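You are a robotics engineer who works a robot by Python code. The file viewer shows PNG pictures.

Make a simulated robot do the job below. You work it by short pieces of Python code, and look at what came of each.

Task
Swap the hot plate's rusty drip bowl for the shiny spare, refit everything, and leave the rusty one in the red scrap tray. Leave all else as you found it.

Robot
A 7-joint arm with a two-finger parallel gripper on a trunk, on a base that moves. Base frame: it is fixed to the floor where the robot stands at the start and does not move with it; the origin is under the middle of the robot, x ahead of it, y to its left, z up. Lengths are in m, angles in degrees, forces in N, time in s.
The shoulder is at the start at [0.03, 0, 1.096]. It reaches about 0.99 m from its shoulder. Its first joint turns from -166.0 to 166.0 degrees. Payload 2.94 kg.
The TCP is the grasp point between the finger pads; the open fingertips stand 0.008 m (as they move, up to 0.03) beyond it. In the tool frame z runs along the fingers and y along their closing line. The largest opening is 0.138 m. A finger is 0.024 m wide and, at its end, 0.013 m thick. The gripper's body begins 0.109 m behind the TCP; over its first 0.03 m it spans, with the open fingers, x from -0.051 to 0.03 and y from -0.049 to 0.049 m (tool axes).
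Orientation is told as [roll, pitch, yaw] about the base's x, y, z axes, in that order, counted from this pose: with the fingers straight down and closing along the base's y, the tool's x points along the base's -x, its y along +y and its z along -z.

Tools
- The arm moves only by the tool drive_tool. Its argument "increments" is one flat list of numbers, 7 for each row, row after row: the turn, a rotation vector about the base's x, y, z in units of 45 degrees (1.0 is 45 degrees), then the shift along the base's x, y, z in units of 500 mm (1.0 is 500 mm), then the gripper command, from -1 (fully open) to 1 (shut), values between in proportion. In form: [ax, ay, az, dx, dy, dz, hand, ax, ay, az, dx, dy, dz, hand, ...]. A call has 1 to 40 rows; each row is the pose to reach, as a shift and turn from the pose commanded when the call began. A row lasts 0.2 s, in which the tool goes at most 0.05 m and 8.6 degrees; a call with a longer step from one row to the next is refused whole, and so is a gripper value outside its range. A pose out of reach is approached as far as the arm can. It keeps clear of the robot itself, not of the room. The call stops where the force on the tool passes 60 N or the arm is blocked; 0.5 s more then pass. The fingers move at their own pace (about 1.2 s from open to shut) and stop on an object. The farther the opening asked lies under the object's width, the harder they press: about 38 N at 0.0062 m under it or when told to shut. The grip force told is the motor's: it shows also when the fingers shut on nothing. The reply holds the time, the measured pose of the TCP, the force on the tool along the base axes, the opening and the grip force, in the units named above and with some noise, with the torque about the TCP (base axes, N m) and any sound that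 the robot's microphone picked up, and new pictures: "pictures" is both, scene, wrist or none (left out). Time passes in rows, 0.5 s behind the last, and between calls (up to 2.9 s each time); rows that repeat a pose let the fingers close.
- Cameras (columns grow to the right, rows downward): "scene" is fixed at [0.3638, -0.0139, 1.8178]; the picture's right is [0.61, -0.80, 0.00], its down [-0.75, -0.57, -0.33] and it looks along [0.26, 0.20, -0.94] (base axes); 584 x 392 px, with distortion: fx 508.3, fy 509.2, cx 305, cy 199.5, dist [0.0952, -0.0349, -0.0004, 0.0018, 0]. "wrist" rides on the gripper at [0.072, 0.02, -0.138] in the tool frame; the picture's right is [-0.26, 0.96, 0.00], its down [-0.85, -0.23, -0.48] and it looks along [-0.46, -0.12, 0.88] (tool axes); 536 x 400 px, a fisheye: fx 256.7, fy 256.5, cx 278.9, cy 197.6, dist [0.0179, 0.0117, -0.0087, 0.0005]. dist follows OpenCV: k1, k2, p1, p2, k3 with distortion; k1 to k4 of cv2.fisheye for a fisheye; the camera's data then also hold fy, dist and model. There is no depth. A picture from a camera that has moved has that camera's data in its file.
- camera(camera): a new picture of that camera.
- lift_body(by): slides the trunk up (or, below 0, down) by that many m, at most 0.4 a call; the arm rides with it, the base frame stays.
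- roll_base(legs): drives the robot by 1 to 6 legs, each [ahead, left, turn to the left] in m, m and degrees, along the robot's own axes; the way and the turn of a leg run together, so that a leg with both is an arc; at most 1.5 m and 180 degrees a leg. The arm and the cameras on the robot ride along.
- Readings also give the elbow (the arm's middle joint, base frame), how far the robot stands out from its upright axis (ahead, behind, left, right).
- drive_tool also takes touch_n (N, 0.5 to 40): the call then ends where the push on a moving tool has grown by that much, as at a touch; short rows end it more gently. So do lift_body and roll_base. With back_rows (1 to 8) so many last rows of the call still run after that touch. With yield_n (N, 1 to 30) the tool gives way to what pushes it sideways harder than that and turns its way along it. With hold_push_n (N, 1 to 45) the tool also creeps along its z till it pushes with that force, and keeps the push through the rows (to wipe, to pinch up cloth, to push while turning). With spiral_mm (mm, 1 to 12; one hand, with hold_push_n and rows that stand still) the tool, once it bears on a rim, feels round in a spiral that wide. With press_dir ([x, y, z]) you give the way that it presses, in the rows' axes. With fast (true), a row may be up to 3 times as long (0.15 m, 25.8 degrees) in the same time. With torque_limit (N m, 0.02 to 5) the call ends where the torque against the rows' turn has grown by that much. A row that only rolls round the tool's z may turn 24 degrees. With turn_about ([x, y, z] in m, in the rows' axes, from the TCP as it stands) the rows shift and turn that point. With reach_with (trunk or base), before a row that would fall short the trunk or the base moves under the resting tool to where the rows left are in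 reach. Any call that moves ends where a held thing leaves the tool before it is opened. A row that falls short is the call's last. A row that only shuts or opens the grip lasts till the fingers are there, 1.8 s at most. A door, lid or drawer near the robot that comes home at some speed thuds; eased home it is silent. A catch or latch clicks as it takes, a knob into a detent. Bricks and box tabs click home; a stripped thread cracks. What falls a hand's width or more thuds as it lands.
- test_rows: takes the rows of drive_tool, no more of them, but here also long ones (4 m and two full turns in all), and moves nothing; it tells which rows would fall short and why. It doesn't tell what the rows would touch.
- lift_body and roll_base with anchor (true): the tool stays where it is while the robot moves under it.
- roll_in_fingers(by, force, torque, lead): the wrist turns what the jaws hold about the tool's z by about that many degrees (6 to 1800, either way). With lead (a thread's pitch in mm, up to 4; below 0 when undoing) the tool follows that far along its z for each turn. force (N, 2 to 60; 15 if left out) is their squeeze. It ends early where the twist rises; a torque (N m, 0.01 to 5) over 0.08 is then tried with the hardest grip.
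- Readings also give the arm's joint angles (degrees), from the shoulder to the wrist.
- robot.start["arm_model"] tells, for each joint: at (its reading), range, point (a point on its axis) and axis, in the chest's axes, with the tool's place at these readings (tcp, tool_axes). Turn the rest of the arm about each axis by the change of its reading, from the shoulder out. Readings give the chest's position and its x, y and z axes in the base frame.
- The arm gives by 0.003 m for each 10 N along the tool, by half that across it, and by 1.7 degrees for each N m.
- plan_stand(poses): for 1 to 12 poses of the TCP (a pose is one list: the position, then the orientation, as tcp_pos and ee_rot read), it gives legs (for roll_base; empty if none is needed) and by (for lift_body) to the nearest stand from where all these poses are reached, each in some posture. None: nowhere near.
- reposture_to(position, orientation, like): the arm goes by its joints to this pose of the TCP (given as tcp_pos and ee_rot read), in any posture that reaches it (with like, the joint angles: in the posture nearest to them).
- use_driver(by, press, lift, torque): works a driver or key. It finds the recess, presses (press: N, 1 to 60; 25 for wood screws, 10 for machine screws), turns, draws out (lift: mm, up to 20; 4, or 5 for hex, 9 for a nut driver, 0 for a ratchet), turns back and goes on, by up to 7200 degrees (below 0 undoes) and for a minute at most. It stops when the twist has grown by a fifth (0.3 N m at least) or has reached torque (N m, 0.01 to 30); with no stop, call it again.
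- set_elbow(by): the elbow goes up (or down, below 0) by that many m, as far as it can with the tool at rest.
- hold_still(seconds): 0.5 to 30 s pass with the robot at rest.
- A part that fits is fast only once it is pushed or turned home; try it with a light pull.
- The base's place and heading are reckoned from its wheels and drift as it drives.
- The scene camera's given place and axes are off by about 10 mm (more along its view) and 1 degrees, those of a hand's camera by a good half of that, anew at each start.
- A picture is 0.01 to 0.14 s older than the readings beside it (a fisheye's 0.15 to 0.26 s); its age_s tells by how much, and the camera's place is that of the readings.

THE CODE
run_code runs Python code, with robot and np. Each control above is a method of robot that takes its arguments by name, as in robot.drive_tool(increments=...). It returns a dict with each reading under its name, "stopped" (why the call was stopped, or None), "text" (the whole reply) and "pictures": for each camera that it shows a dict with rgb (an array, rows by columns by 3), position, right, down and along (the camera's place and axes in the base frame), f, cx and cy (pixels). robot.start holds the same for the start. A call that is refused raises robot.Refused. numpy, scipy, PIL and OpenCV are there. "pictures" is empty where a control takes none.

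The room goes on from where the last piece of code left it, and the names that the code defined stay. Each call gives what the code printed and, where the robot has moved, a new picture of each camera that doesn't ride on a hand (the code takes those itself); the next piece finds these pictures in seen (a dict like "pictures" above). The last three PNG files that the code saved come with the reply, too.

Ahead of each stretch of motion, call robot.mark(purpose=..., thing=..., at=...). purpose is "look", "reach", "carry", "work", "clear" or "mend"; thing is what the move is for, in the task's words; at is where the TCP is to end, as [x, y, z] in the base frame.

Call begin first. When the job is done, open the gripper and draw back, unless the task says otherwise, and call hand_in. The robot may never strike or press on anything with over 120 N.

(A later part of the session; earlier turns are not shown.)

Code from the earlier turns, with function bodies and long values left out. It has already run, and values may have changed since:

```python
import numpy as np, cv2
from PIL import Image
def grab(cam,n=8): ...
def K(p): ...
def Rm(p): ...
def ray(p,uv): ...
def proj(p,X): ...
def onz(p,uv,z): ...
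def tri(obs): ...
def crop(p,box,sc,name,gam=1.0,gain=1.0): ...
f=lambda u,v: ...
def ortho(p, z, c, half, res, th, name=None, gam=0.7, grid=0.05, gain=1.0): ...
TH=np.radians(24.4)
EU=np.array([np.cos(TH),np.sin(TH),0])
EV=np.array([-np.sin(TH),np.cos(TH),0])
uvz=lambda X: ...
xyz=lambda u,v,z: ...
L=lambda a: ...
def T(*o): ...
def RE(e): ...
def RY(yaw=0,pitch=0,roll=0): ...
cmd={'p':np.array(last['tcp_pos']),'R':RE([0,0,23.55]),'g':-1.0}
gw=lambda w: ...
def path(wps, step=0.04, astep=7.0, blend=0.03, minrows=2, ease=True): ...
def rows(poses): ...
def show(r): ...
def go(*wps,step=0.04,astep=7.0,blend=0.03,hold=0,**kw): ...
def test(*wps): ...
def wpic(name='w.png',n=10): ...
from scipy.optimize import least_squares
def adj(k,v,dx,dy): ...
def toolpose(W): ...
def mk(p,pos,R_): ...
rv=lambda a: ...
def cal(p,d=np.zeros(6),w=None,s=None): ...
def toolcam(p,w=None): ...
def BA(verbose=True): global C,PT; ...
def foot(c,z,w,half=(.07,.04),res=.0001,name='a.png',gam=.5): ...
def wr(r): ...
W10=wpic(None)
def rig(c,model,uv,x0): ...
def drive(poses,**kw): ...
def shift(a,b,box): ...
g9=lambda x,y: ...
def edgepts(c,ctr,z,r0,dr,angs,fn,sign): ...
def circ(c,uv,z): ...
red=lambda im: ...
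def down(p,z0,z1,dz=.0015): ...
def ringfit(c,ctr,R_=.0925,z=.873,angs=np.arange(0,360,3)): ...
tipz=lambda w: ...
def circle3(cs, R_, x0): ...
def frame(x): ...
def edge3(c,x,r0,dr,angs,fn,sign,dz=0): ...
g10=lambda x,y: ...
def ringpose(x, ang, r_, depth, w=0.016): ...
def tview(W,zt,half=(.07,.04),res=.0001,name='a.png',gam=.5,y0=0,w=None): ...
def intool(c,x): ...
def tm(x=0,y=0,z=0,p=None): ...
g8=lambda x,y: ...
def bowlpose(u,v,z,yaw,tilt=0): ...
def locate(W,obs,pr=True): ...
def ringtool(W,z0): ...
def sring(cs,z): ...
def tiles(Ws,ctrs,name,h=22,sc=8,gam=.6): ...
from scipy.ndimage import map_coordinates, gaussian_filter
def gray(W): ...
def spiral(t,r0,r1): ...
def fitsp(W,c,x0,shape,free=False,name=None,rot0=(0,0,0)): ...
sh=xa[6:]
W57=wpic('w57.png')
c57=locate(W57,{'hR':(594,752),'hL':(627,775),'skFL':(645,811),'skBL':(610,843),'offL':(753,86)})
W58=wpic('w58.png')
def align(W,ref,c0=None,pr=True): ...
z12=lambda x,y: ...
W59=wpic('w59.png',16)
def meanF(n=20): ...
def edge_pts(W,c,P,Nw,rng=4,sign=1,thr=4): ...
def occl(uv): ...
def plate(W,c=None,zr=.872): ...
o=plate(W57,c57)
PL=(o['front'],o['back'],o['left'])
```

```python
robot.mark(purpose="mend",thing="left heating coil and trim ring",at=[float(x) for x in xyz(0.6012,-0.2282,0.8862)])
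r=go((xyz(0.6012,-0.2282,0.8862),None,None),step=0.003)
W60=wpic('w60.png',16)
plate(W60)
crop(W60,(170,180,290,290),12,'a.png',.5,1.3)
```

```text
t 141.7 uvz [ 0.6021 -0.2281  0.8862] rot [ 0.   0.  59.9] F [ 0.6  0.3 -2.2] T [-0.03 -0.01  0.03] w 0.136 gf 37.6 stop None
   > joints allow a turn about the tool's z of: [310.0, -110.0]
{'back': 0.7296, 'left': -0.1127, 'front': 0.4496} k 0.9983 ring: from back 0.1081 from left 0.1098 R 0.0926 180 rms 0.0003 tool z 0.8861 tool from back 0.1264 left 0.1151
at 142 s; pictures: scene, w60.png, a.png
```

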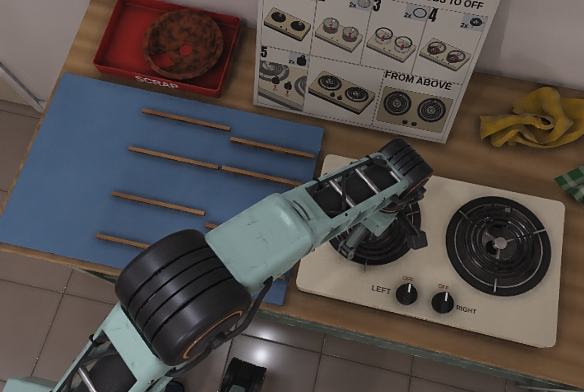

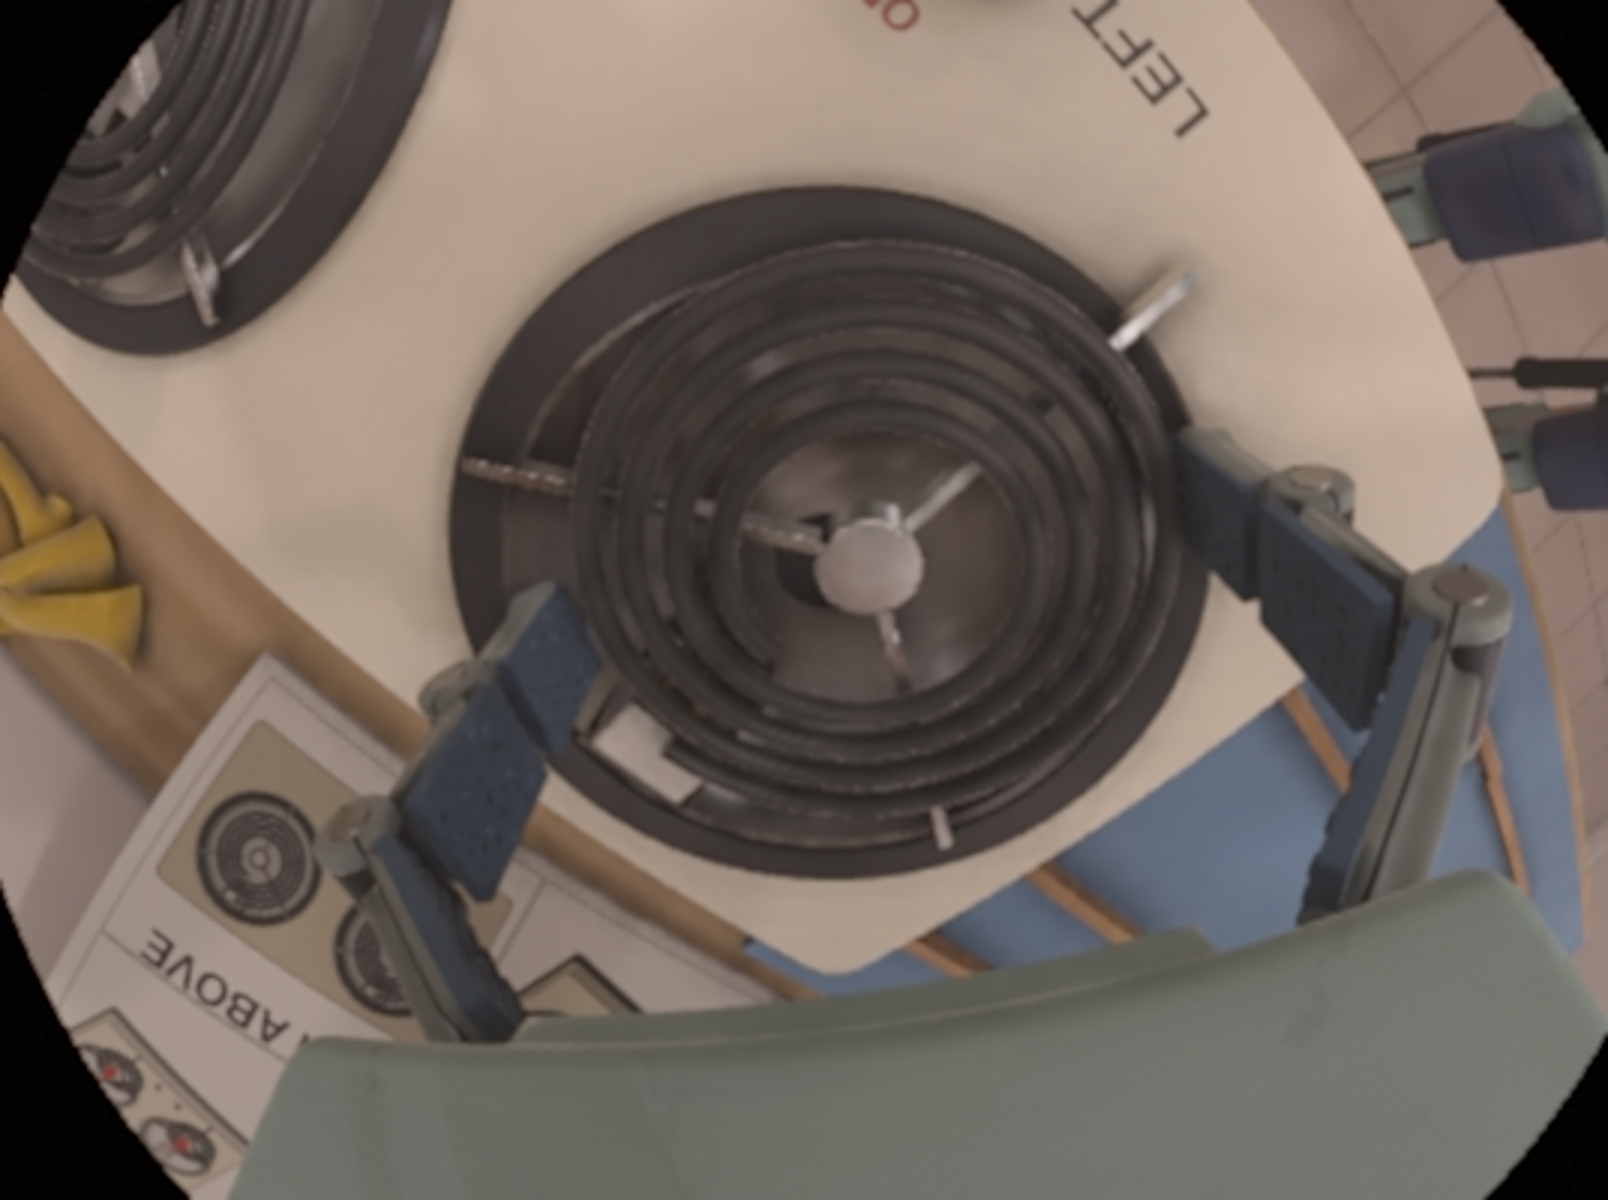

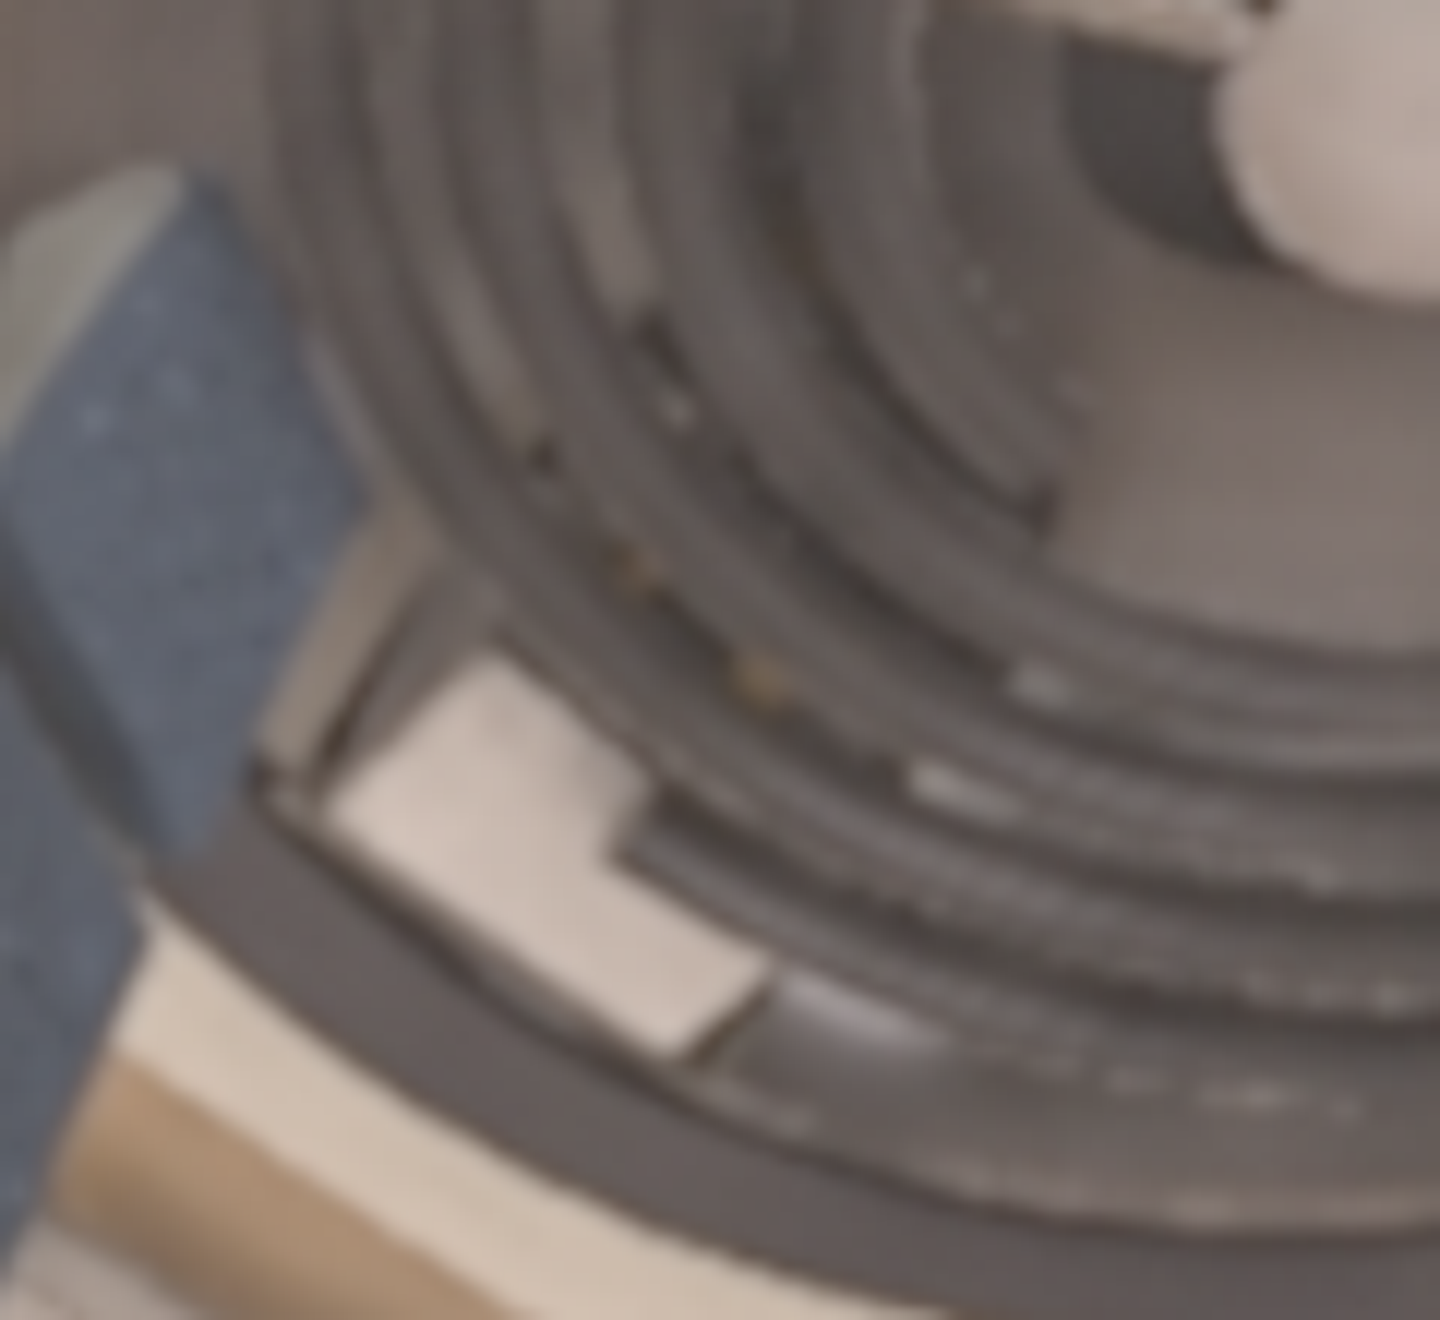

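```python
def sock(W,c=None,show=None):
    c=cal(W) if c is None else c
    # ring outline
    t=np.linspace(0,2*np.pi,240,endpoint=False); N=np.cos(t)[:,None]*EU+np.sin(t)[:,None]*EV
    q,ok=edge_pts(W,c,xyz(.621,-.2237,.872)+.0925*N,N,7,thr=12); ok&=~occl(q)
    X=np.array([[p@EU,p@EV] for p in onz(c,q[ok],.872)])
    s=least_squares(lambda x:np.linalg.norm(X-x[:2],axis=1)-x[2],[.621,-.2237,.092],loss='soft_l1',f_scale=.0003).x
    return c,s
ims=[]
for nm in ('14','57','60'):
    W=globals()['W'+nm]; c,s=sock(W); 
    k=.0932/s[2]; d=np.zeros(6); d[2]=(c['position'][2]-.872)*(k-1)
    c,s=sock(W,cal(W,d)); print(nm,s.round(4),'tool',uvz(c['tool'][0]))
    ims.append(ortho(c,.874,xyz(s[0]+.065,s[1],0),(.025,.035),.0001,TH,None,.5,.005,gain=1.2))
    if nm=='60':
        c60=c
        for n2,p,z in (('skBL',(672,1060),.874),('skBR',(322,808),.874),('skFR',(487,650),.874),('pR',(635,570),.8665),('pL',(762,680),.8665)): print(n2,uvz(onz(c,z12(*p),z)))
        print('hub',uvz(onz(c,f(869,565),c['tool'][0][2]-.0024)))
        fitsp(W,c,c['tool'][0]+xyz(-.0003,-.0003,-.0033),sh)
Image.fromarray(np.hstack(ims)).save('a.png')
tiles([W57,W59,W60],[[(946,840),(490,465),(1165,295),(870,565)]]*3,'t.png',h=20,sc=8,gam=.5)
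```

```text
14 [ 0.6219 -0.2238  0.0932] tool [ 0.5933 -0.2251  0.884 ]
57 [ 0.6213 -0.2227  0.0932] tool [ 0.5733 -0.2227  0.8877]
60 [ 0.6216 -0.2225  0.0932] tool [ 0.6029 -0.2281  0.887 ]
skBL [[ 0.694  -0.2091  0.874 ]]
skBR [[ 0.6936 -0.2396  0.874 ]]
skFR [[ 0.6743 -0.2395  0.874 ]]
pR [[ 0.6676 -0.2344  0.8665]]
pL [[ 0.6684 -0.223   0.8665]]
hub [[ 0.6018 -0.2291  0.8846]]
[ 0.6026 -0.2283  0.8832] [-0.79 -0.52  0.  ] [0.0291 0.068  0.0029] 741 0.28 rel tcp [-0.0003 -0.0002 -0.0038]
at 142 s; pictures: a.png, t.png
```

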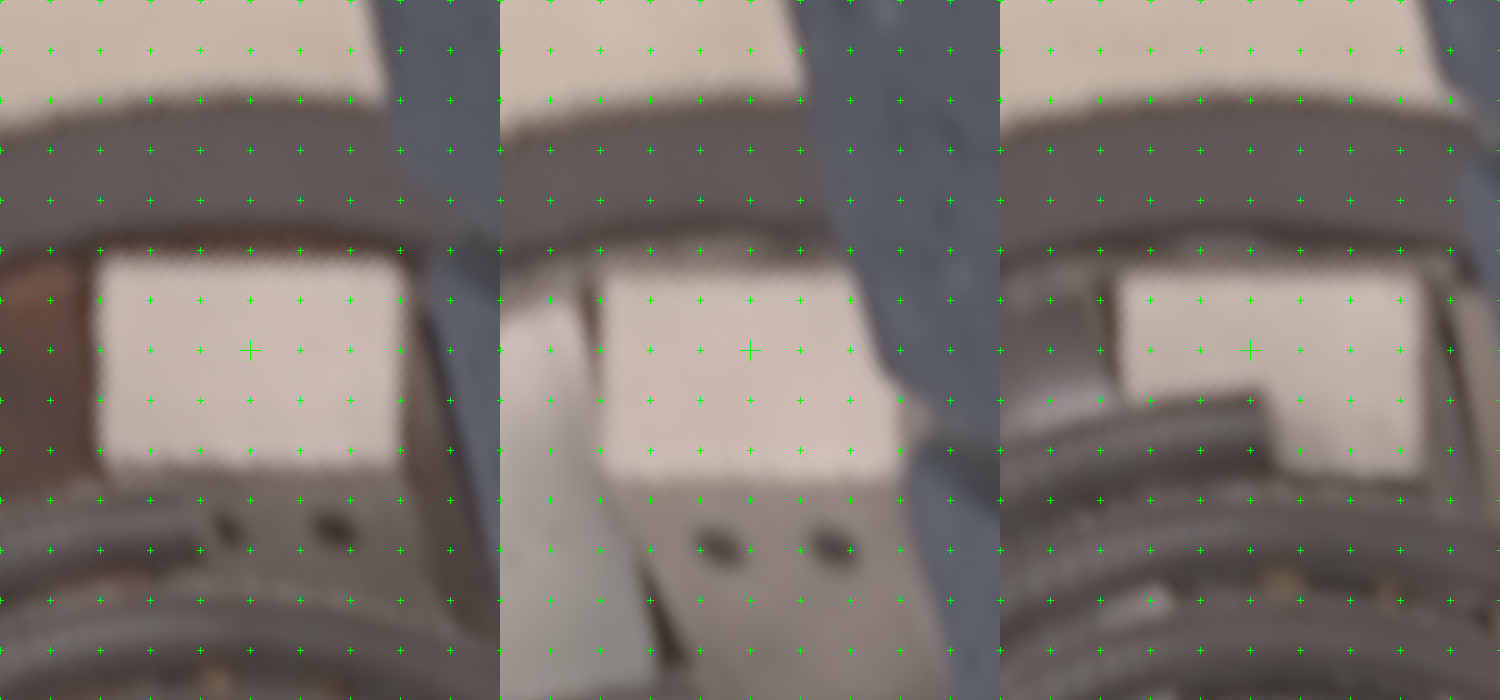

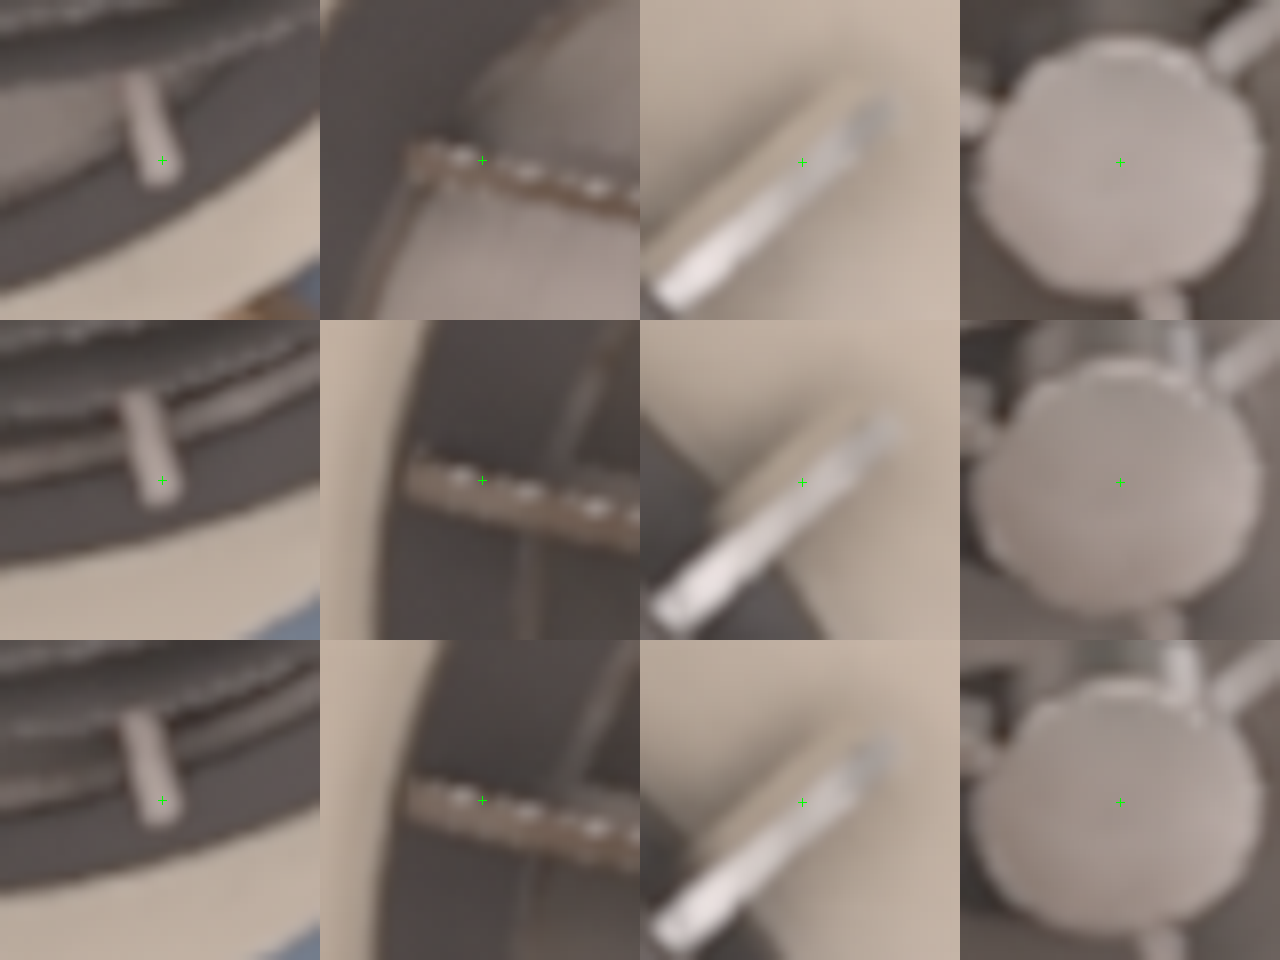

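```python
robot.mark(purpose="work",thing="left heating coil (plug it into its socket)",at=[float(x) for x in xyz(0.6215,-0.2220,0.8866)])
r=drive([(xyz(*p),cmd['R'],cmd['g']) for p in ((0.6012,-0.2280,0.8878),(0.6014,-0.2268,0.8888),(0.6020,-0.2245,0.8890),(0.6030,-0.2224,0.8890),(0.6045,-0.2215,0.8888))],touch_n=4)
W61=wpic('w61.png',16)
def rel(W,name='a.png'):
    c,s=sock(W); k=.0932/s[2]; d=np.zeros(6); d[2]=(c['position'][2]-.872)*(k-1)
    c,s=sock(W,cal(W,d)); print('ring',s.round(4),'tool',uvz(c['tool'][0]))
    for n2,p in (('pR',(635,570)),('pL',(762,680))): print(n2,uvz(onz(c,z12(*p),c['tool'][0][2]-.0205))-[s[0],s[1],0])
    print('hub rel ring',uvz(onz(c,f(869,565),c['tool'][0][2]-.0024))-[s[0],s[1],0])
    ortho(c,.874,xyz(s[0]+.065,s[1],0),(.035,.035),.0001,TH,name,.5,.005,gain=1.2)
    return c
c61=rel(W61); plate(W61)
```

```text
t 143.2 uvz [ 0.6049 -0.2206  0.8897] rot [ 0.   0.  59.9] F [-0.4 -0.2 -1.7] T [ 0.   -0.01  0.01] w 0.136 gf 37.5 stop None
   > joints allow a turn about the tool's z of: [310.0, -110.0]
ring [ 0.6222 -0.2203  0.0932] tool [ 0.6072 -0.2204  0.8889]
pR [[ 0.04949447 -0.00638569  0.8684    ]]
pL [[0.05029447 0.00511431 0.8684    ]]
hub rel ring [[-0.01620553 -0.00108569  0.8865    ]]
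{'back': 0.7307, 'left': -0.1098, 'front': 0.4504} k 0.9972 ring: from back 0.1083 from left 0.1103 R 0.0927 179 rms 0.0002 tool z 0.8881 tool from back 0.1230 left 0.1102
at 143 s; pictures: scene, w61.png, a.png
```

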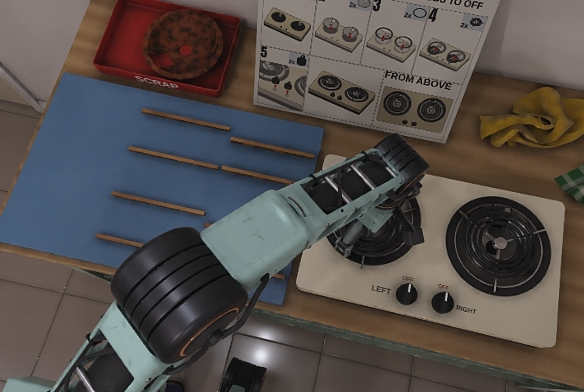

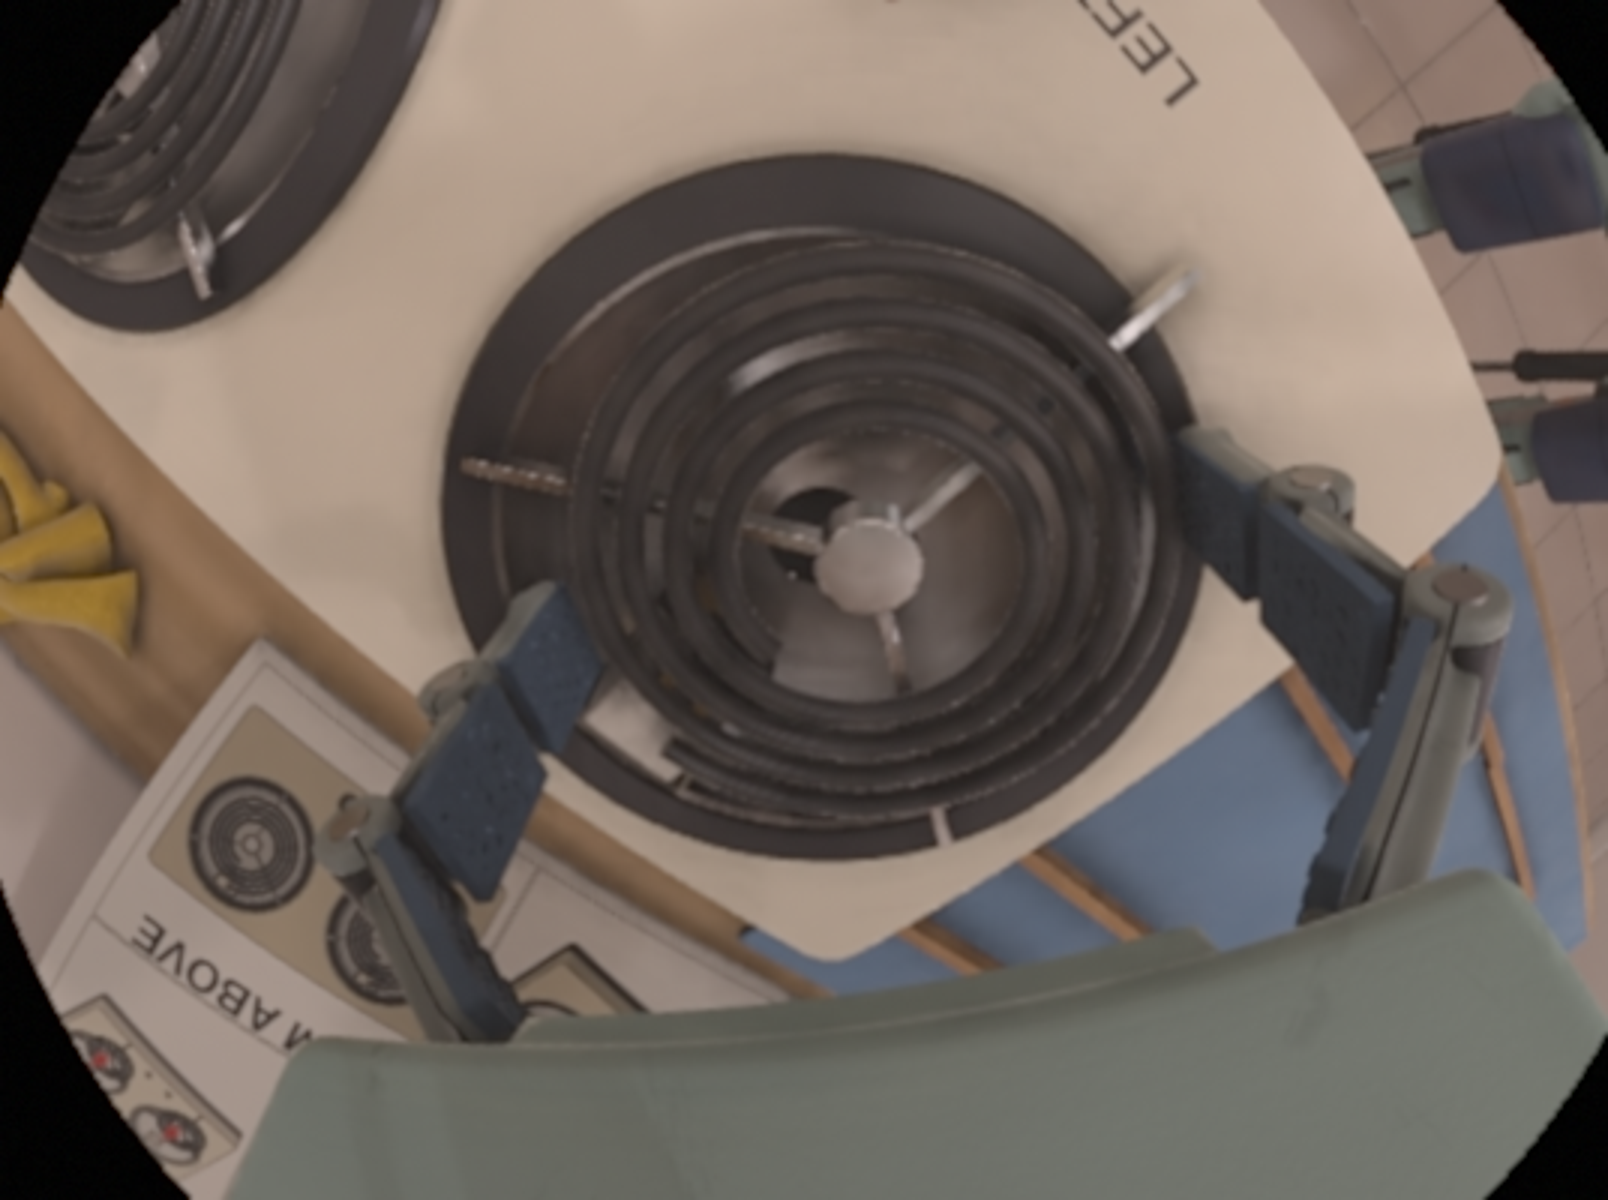

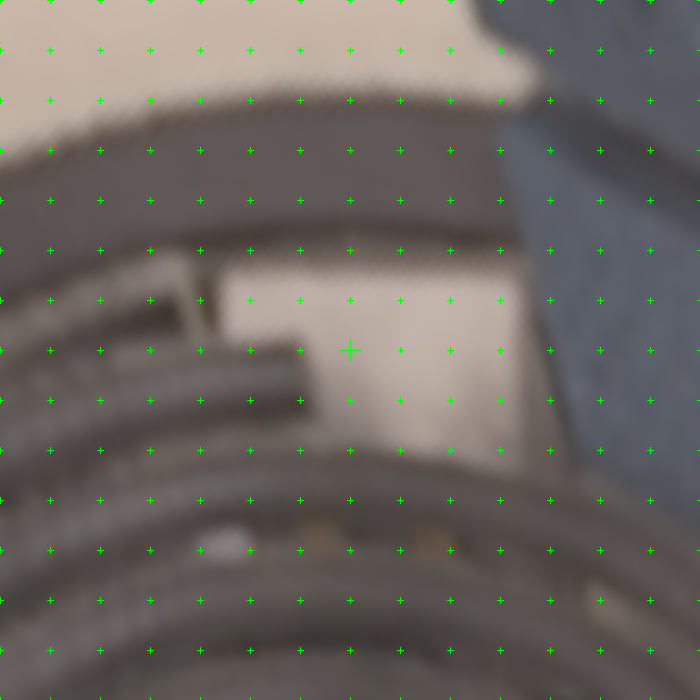

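```python
pts=[(0.6049,-0.2221,0.8876),(0.6058,-0.2225,0.8868)]+[(u,-0.2225,0.8865) for u in np.arange(0.6078,0.6220,0.002)]
r=drive([(xyz(*p),cmd['R'],cmd['g']) for p in pts],touch_n=12)
print(r['text'])
W62=wpic('w62.png',16)
c62=rel(W62); plate(W62)
```

```text
t 145.4 uvz [ 0.6192 -0.2223  0.8863] rot [-0.1 -0.  59.7] F [-3.2 -2.5 -0.5] T [-0.05 -0.04 -0.13] w 0.136 gf 38.5 stop None
   > joints allow a turn about the tool's z of: [300.0, -110.0]
time_s: 145.4
tcp_pos: [0.6557, 0.0533, 0.8863]
ee_rot: [-0.1, 0.0, 84.1]
wrist_force: [-1.9, -3.6, -0.5]
wrist_torque: [-0.03, -0.06, -0.13]
width: 0.136
grasp_force: 38.5
joint angles: [34.2, 44.1, -1.4, 80.8, 1.0, 55.0, -96.4]
elbow: [0.3572, 0.1163, 1.3304]
joints allow a turn about the tool's z of: [300.0, -110.0]
trunk travel left (down, up): [-0.316, 0.137]
robot x, y, heading: [0.0585, 0.1592, 23.4]
stands out: [0.588, 0.283, 0.283, 0.411]
chest position: [0.0582, 0.1585, 1.0957]
chest axes: [[0.9165, 0.4, 0.0004], [-0.4, 0.9165, 0.0002], [-0.0003, -0.0004, 1.0]]
ring [ 0.6229 -0.222   0.0932] tool [ 0.6211 -0.2231  0.8869]
pR [[ 0.06286386 -0.00762411  0.8664    ]]
pL [[0.06366386 0.00377589 0.8664    ]]
hub rel ring [[-0.00303614 -0.00212411  0.8845    ]]
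{'back': 0.7321, 'left': -0.1111, 'front': 0.4551} k 1.009 ring: from back 0.1101 from left 0.1118 R 0.0942 186 rms 0.0001 tool z 0.8886 tool from back 0.1125 left 0.1135
at 145 s; pictures: scene, w62.png, a.png
```

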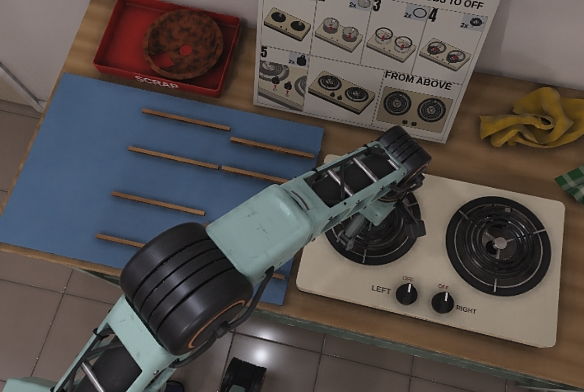

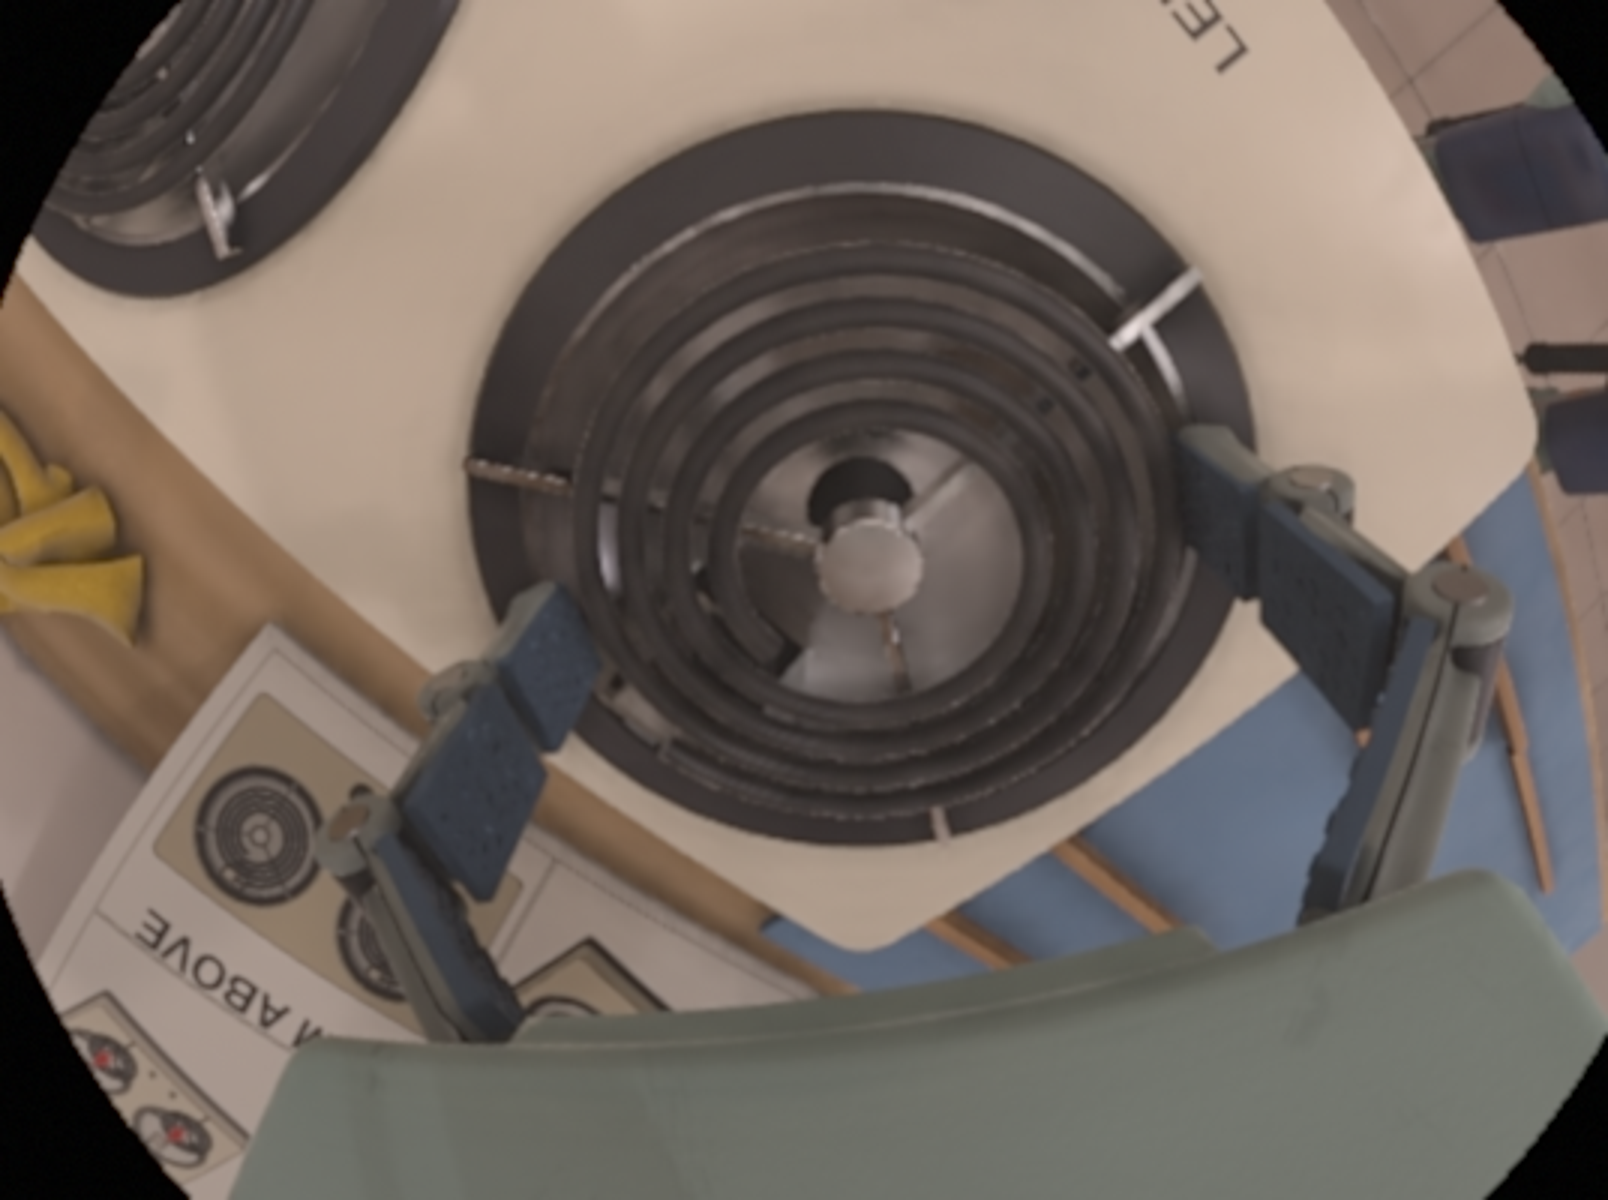

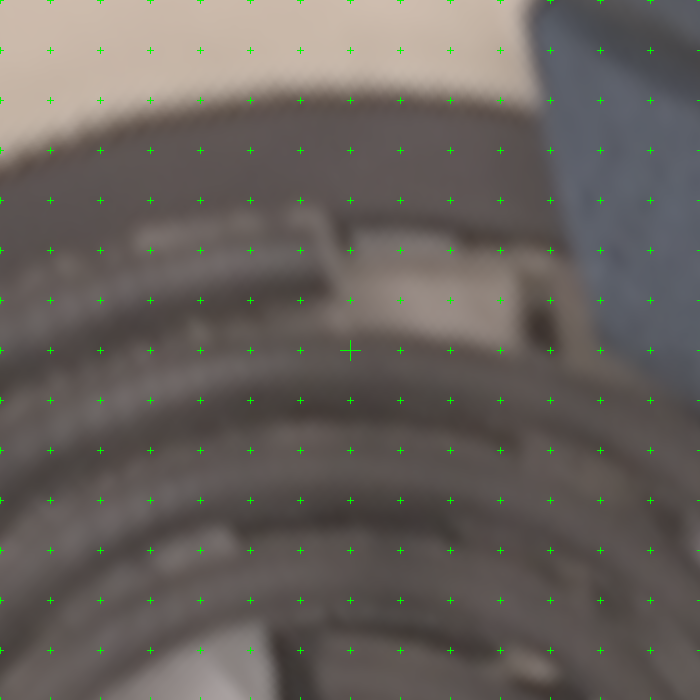

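```python
print(uvz(cmd['p']))
pts=[(u,-0.2232,0.8865) for u in np.arange(0.6230,0.6291,0.0012)]
r=drive([(xyz(*p),cmd['R'],cmd['g']) for p in pts],touch_n=12)
print(r['text'])
W63=wpic('w63.png',16)
c63=rel(W63,None); plate(W63)
```

```text
[ 0.6218 -0.2225  0.8865]
t 146.9 uvz [ 0.6197 -0.2233  0.8873] rot [ 0.2  0.4 59.9] F [-4.5  0.8  5.9] T [ 0.19 -0.11 -0.04] w 0.136 gf 38.0 stop stopped in row 5: the force on the tool changed by as much as was asked; the commanded pose now lies on the row's line, as far along as the tool got
   > joints allow a turn about the tool's z of: [300.0, -110.0]
   > heard: snap
   > stopped in row 5: the force on the tool changed by as much as was asked; the commanded pose now lies on the row's line, as far along as the tool got
time_s: 146.9
tcp_pos: [0.6566, 0.0526, 0.8873]
ee_rot: [0.2, 0.4, 84.3]
wrist_force: [-4.4, -1.1, 5.9]
wrist_torque: [0.22, -0.02, -0.04]
width: 0.136
grasp_force: 38.0
joint angles: [34.2, 44.4, -1.4, 80.4, 0.9, 55.3, -96.4]
elbow: [0.3584, 0.1189, 1.3295]
joints allow a turn about the tool's z of: [300.0, -110.0]
trunk travel left (down, up): [-0.316, 0.137]
robot x, y, heading: [0.0587, 0.1592, 23.4]
stands out: [0.59, 0.283, 0.283, 0.412]
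chest position: [0.0584, 0.1587, 1.0957]
chest axes: [[0.9164, 0.4002, 0.0003], [-0.4002, 0.9164, 0.0001], [-0.0002, -0.0002, 1.0]]
heard: snap
stopped in row 5: the force on the tool changed by as much as was asked; the commanded pose now lies on the row's line, as far along as the tool got
ring [ 0.6231 -0.2201  0.0932] tool [ 0.6225 -0.2217  0.8868]
pR [[ 0.06389084 -0.00785341  0.8663    ]]
pL [[0.06479084 0.00354659 0.8663    ]]
hub rel ring [[-0.00170916 -0.00255341  0.8844    ]]
{'back': 0.7313, 'left': -0.1097, 'front': 0.4568} k 1.018 ring: from back 0.1102 from left 0.1126 R 0.0947 190 rms 0.0001 tool z 0.8893 tool from back 0.1116 left 0.1150
at 147 s; pictures: scene, w63.png
```

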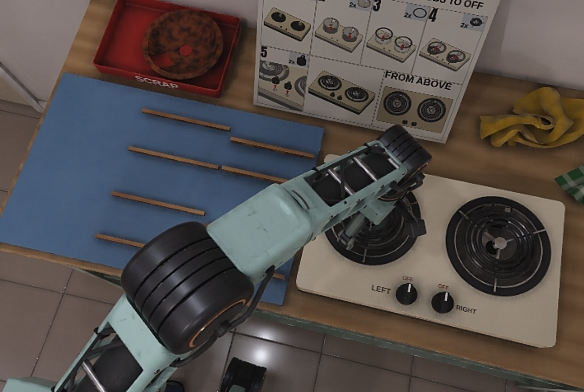

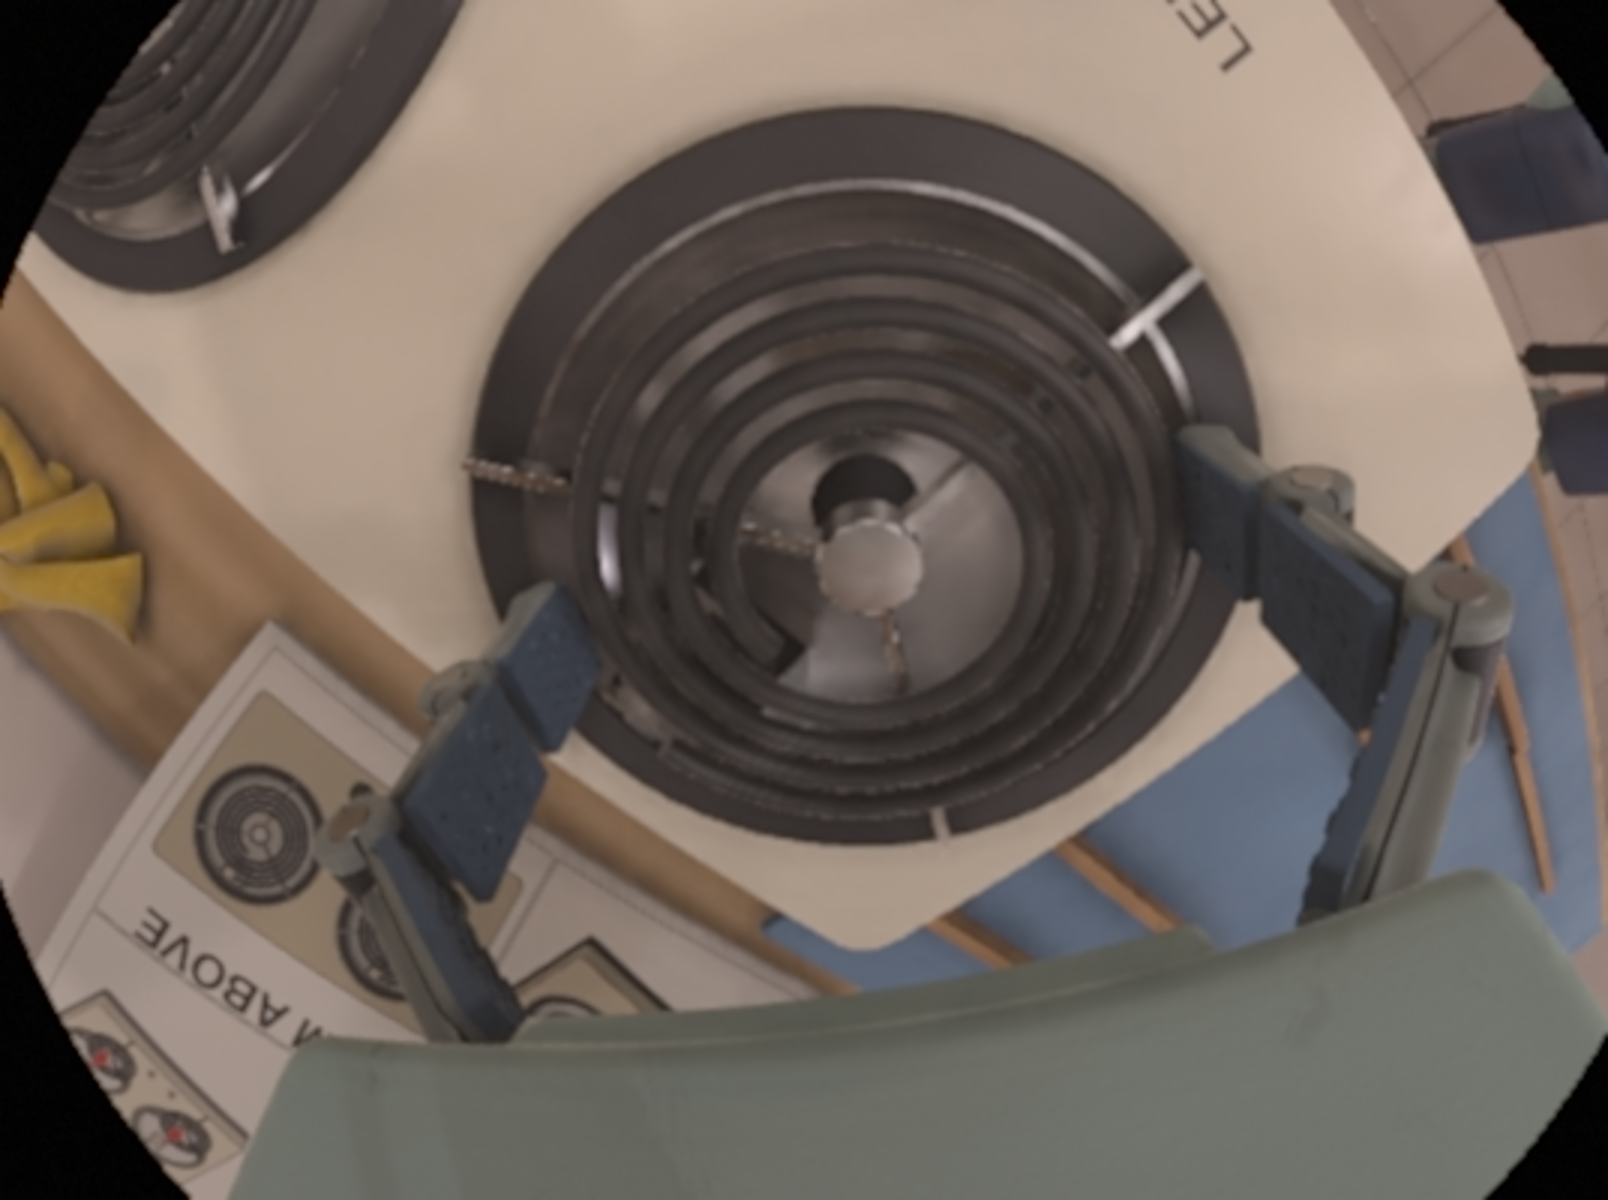

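```python
u0=uvz(cmd['p']); print(u0)
robot.mark(purpose="work",thing="left heating coil (light pull to check that it holds)",at=[float(x) for x in xyz(u0[0]-.0033,u0[1],0.8880)])
pts=[(u0[0]-.0011,u0[1]+.0002,.8874),(u0[0]-.0022,u0[1]+.0002,.8880),(u0[0]-.0033,u0[1]+.0002,.8880)]
r=drive([(xyz(*p),cmd['R'],cmd['g']) for p in pts])
print(r['text'])
W64=wpic('w64.png',16)
c64=rel(W64,None); plate(W64)
```

```text
[ 0.6218 -0.2225  0.8865]
t 147.7 uvz [ 0.6193 -0.2232  0.8871] rot [ 0.1  0.3 59.9] F [ 3.4 -3.4 -9.1] T [-0.86 -0.92  0.09] w 0.136 gf 37.9 stop None
   > joints allow a turn about the tool's z of: [300.0, -110.0]
time_s: 147.7
tcp_pos: [0.6562, 0.0526, 0.8871]
ee_rot: [0.1, 0.3, 84.3]
wrist_force: [4.5, -1.7, -9.1]
wrist_torque: [-0.4, -1.19, 0.09]
width: 0.136
grasp_force: 37.9
joint angles: [34.3, 44.1, -1.3, 80.8, 1.0, 55.1, -96.5]
elbow: [0.3555, 0.1185, 1.329]
joints allow a turn about the tool's z of: [300.0, -110.0]
trunk travel left (down, up): [-0.316, 0.137]
robot x, y, heading: [0.0586, 0.1592, 23.4]
stands out: [0.589, 0.283, 0.283, 0.412]
chest position: [0.059, 0.1581, 1.096]
chest axes: [[0.9164, 0.4002, -0.0007], [-0.4002, 0.9164, 0.0005], [0.0009, -0.0002, 1.0]]
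ring [ 0.6228 -0.2201  0.0932] tool [ 0.622  -0.2215  0.8865]
pR [[ 0.06392735 -0.00768377  0.866     ]]
pL [[0.06472735 0.00381623 0.866     ]]
hub rel ring [[-0.00187265 -0.00238377  0.8841    ]]
{'back': 0.7315, 'left': -0.1095, 'front': 0.4567} k 1.0172 ring: from back 0.1106 from left 0.1125 R 0.0947 190 rms 0.0002 tool z 0.8891 tool from back 0.1122 left 0.1148
at 148 s; pictures: scene, w64.png
```

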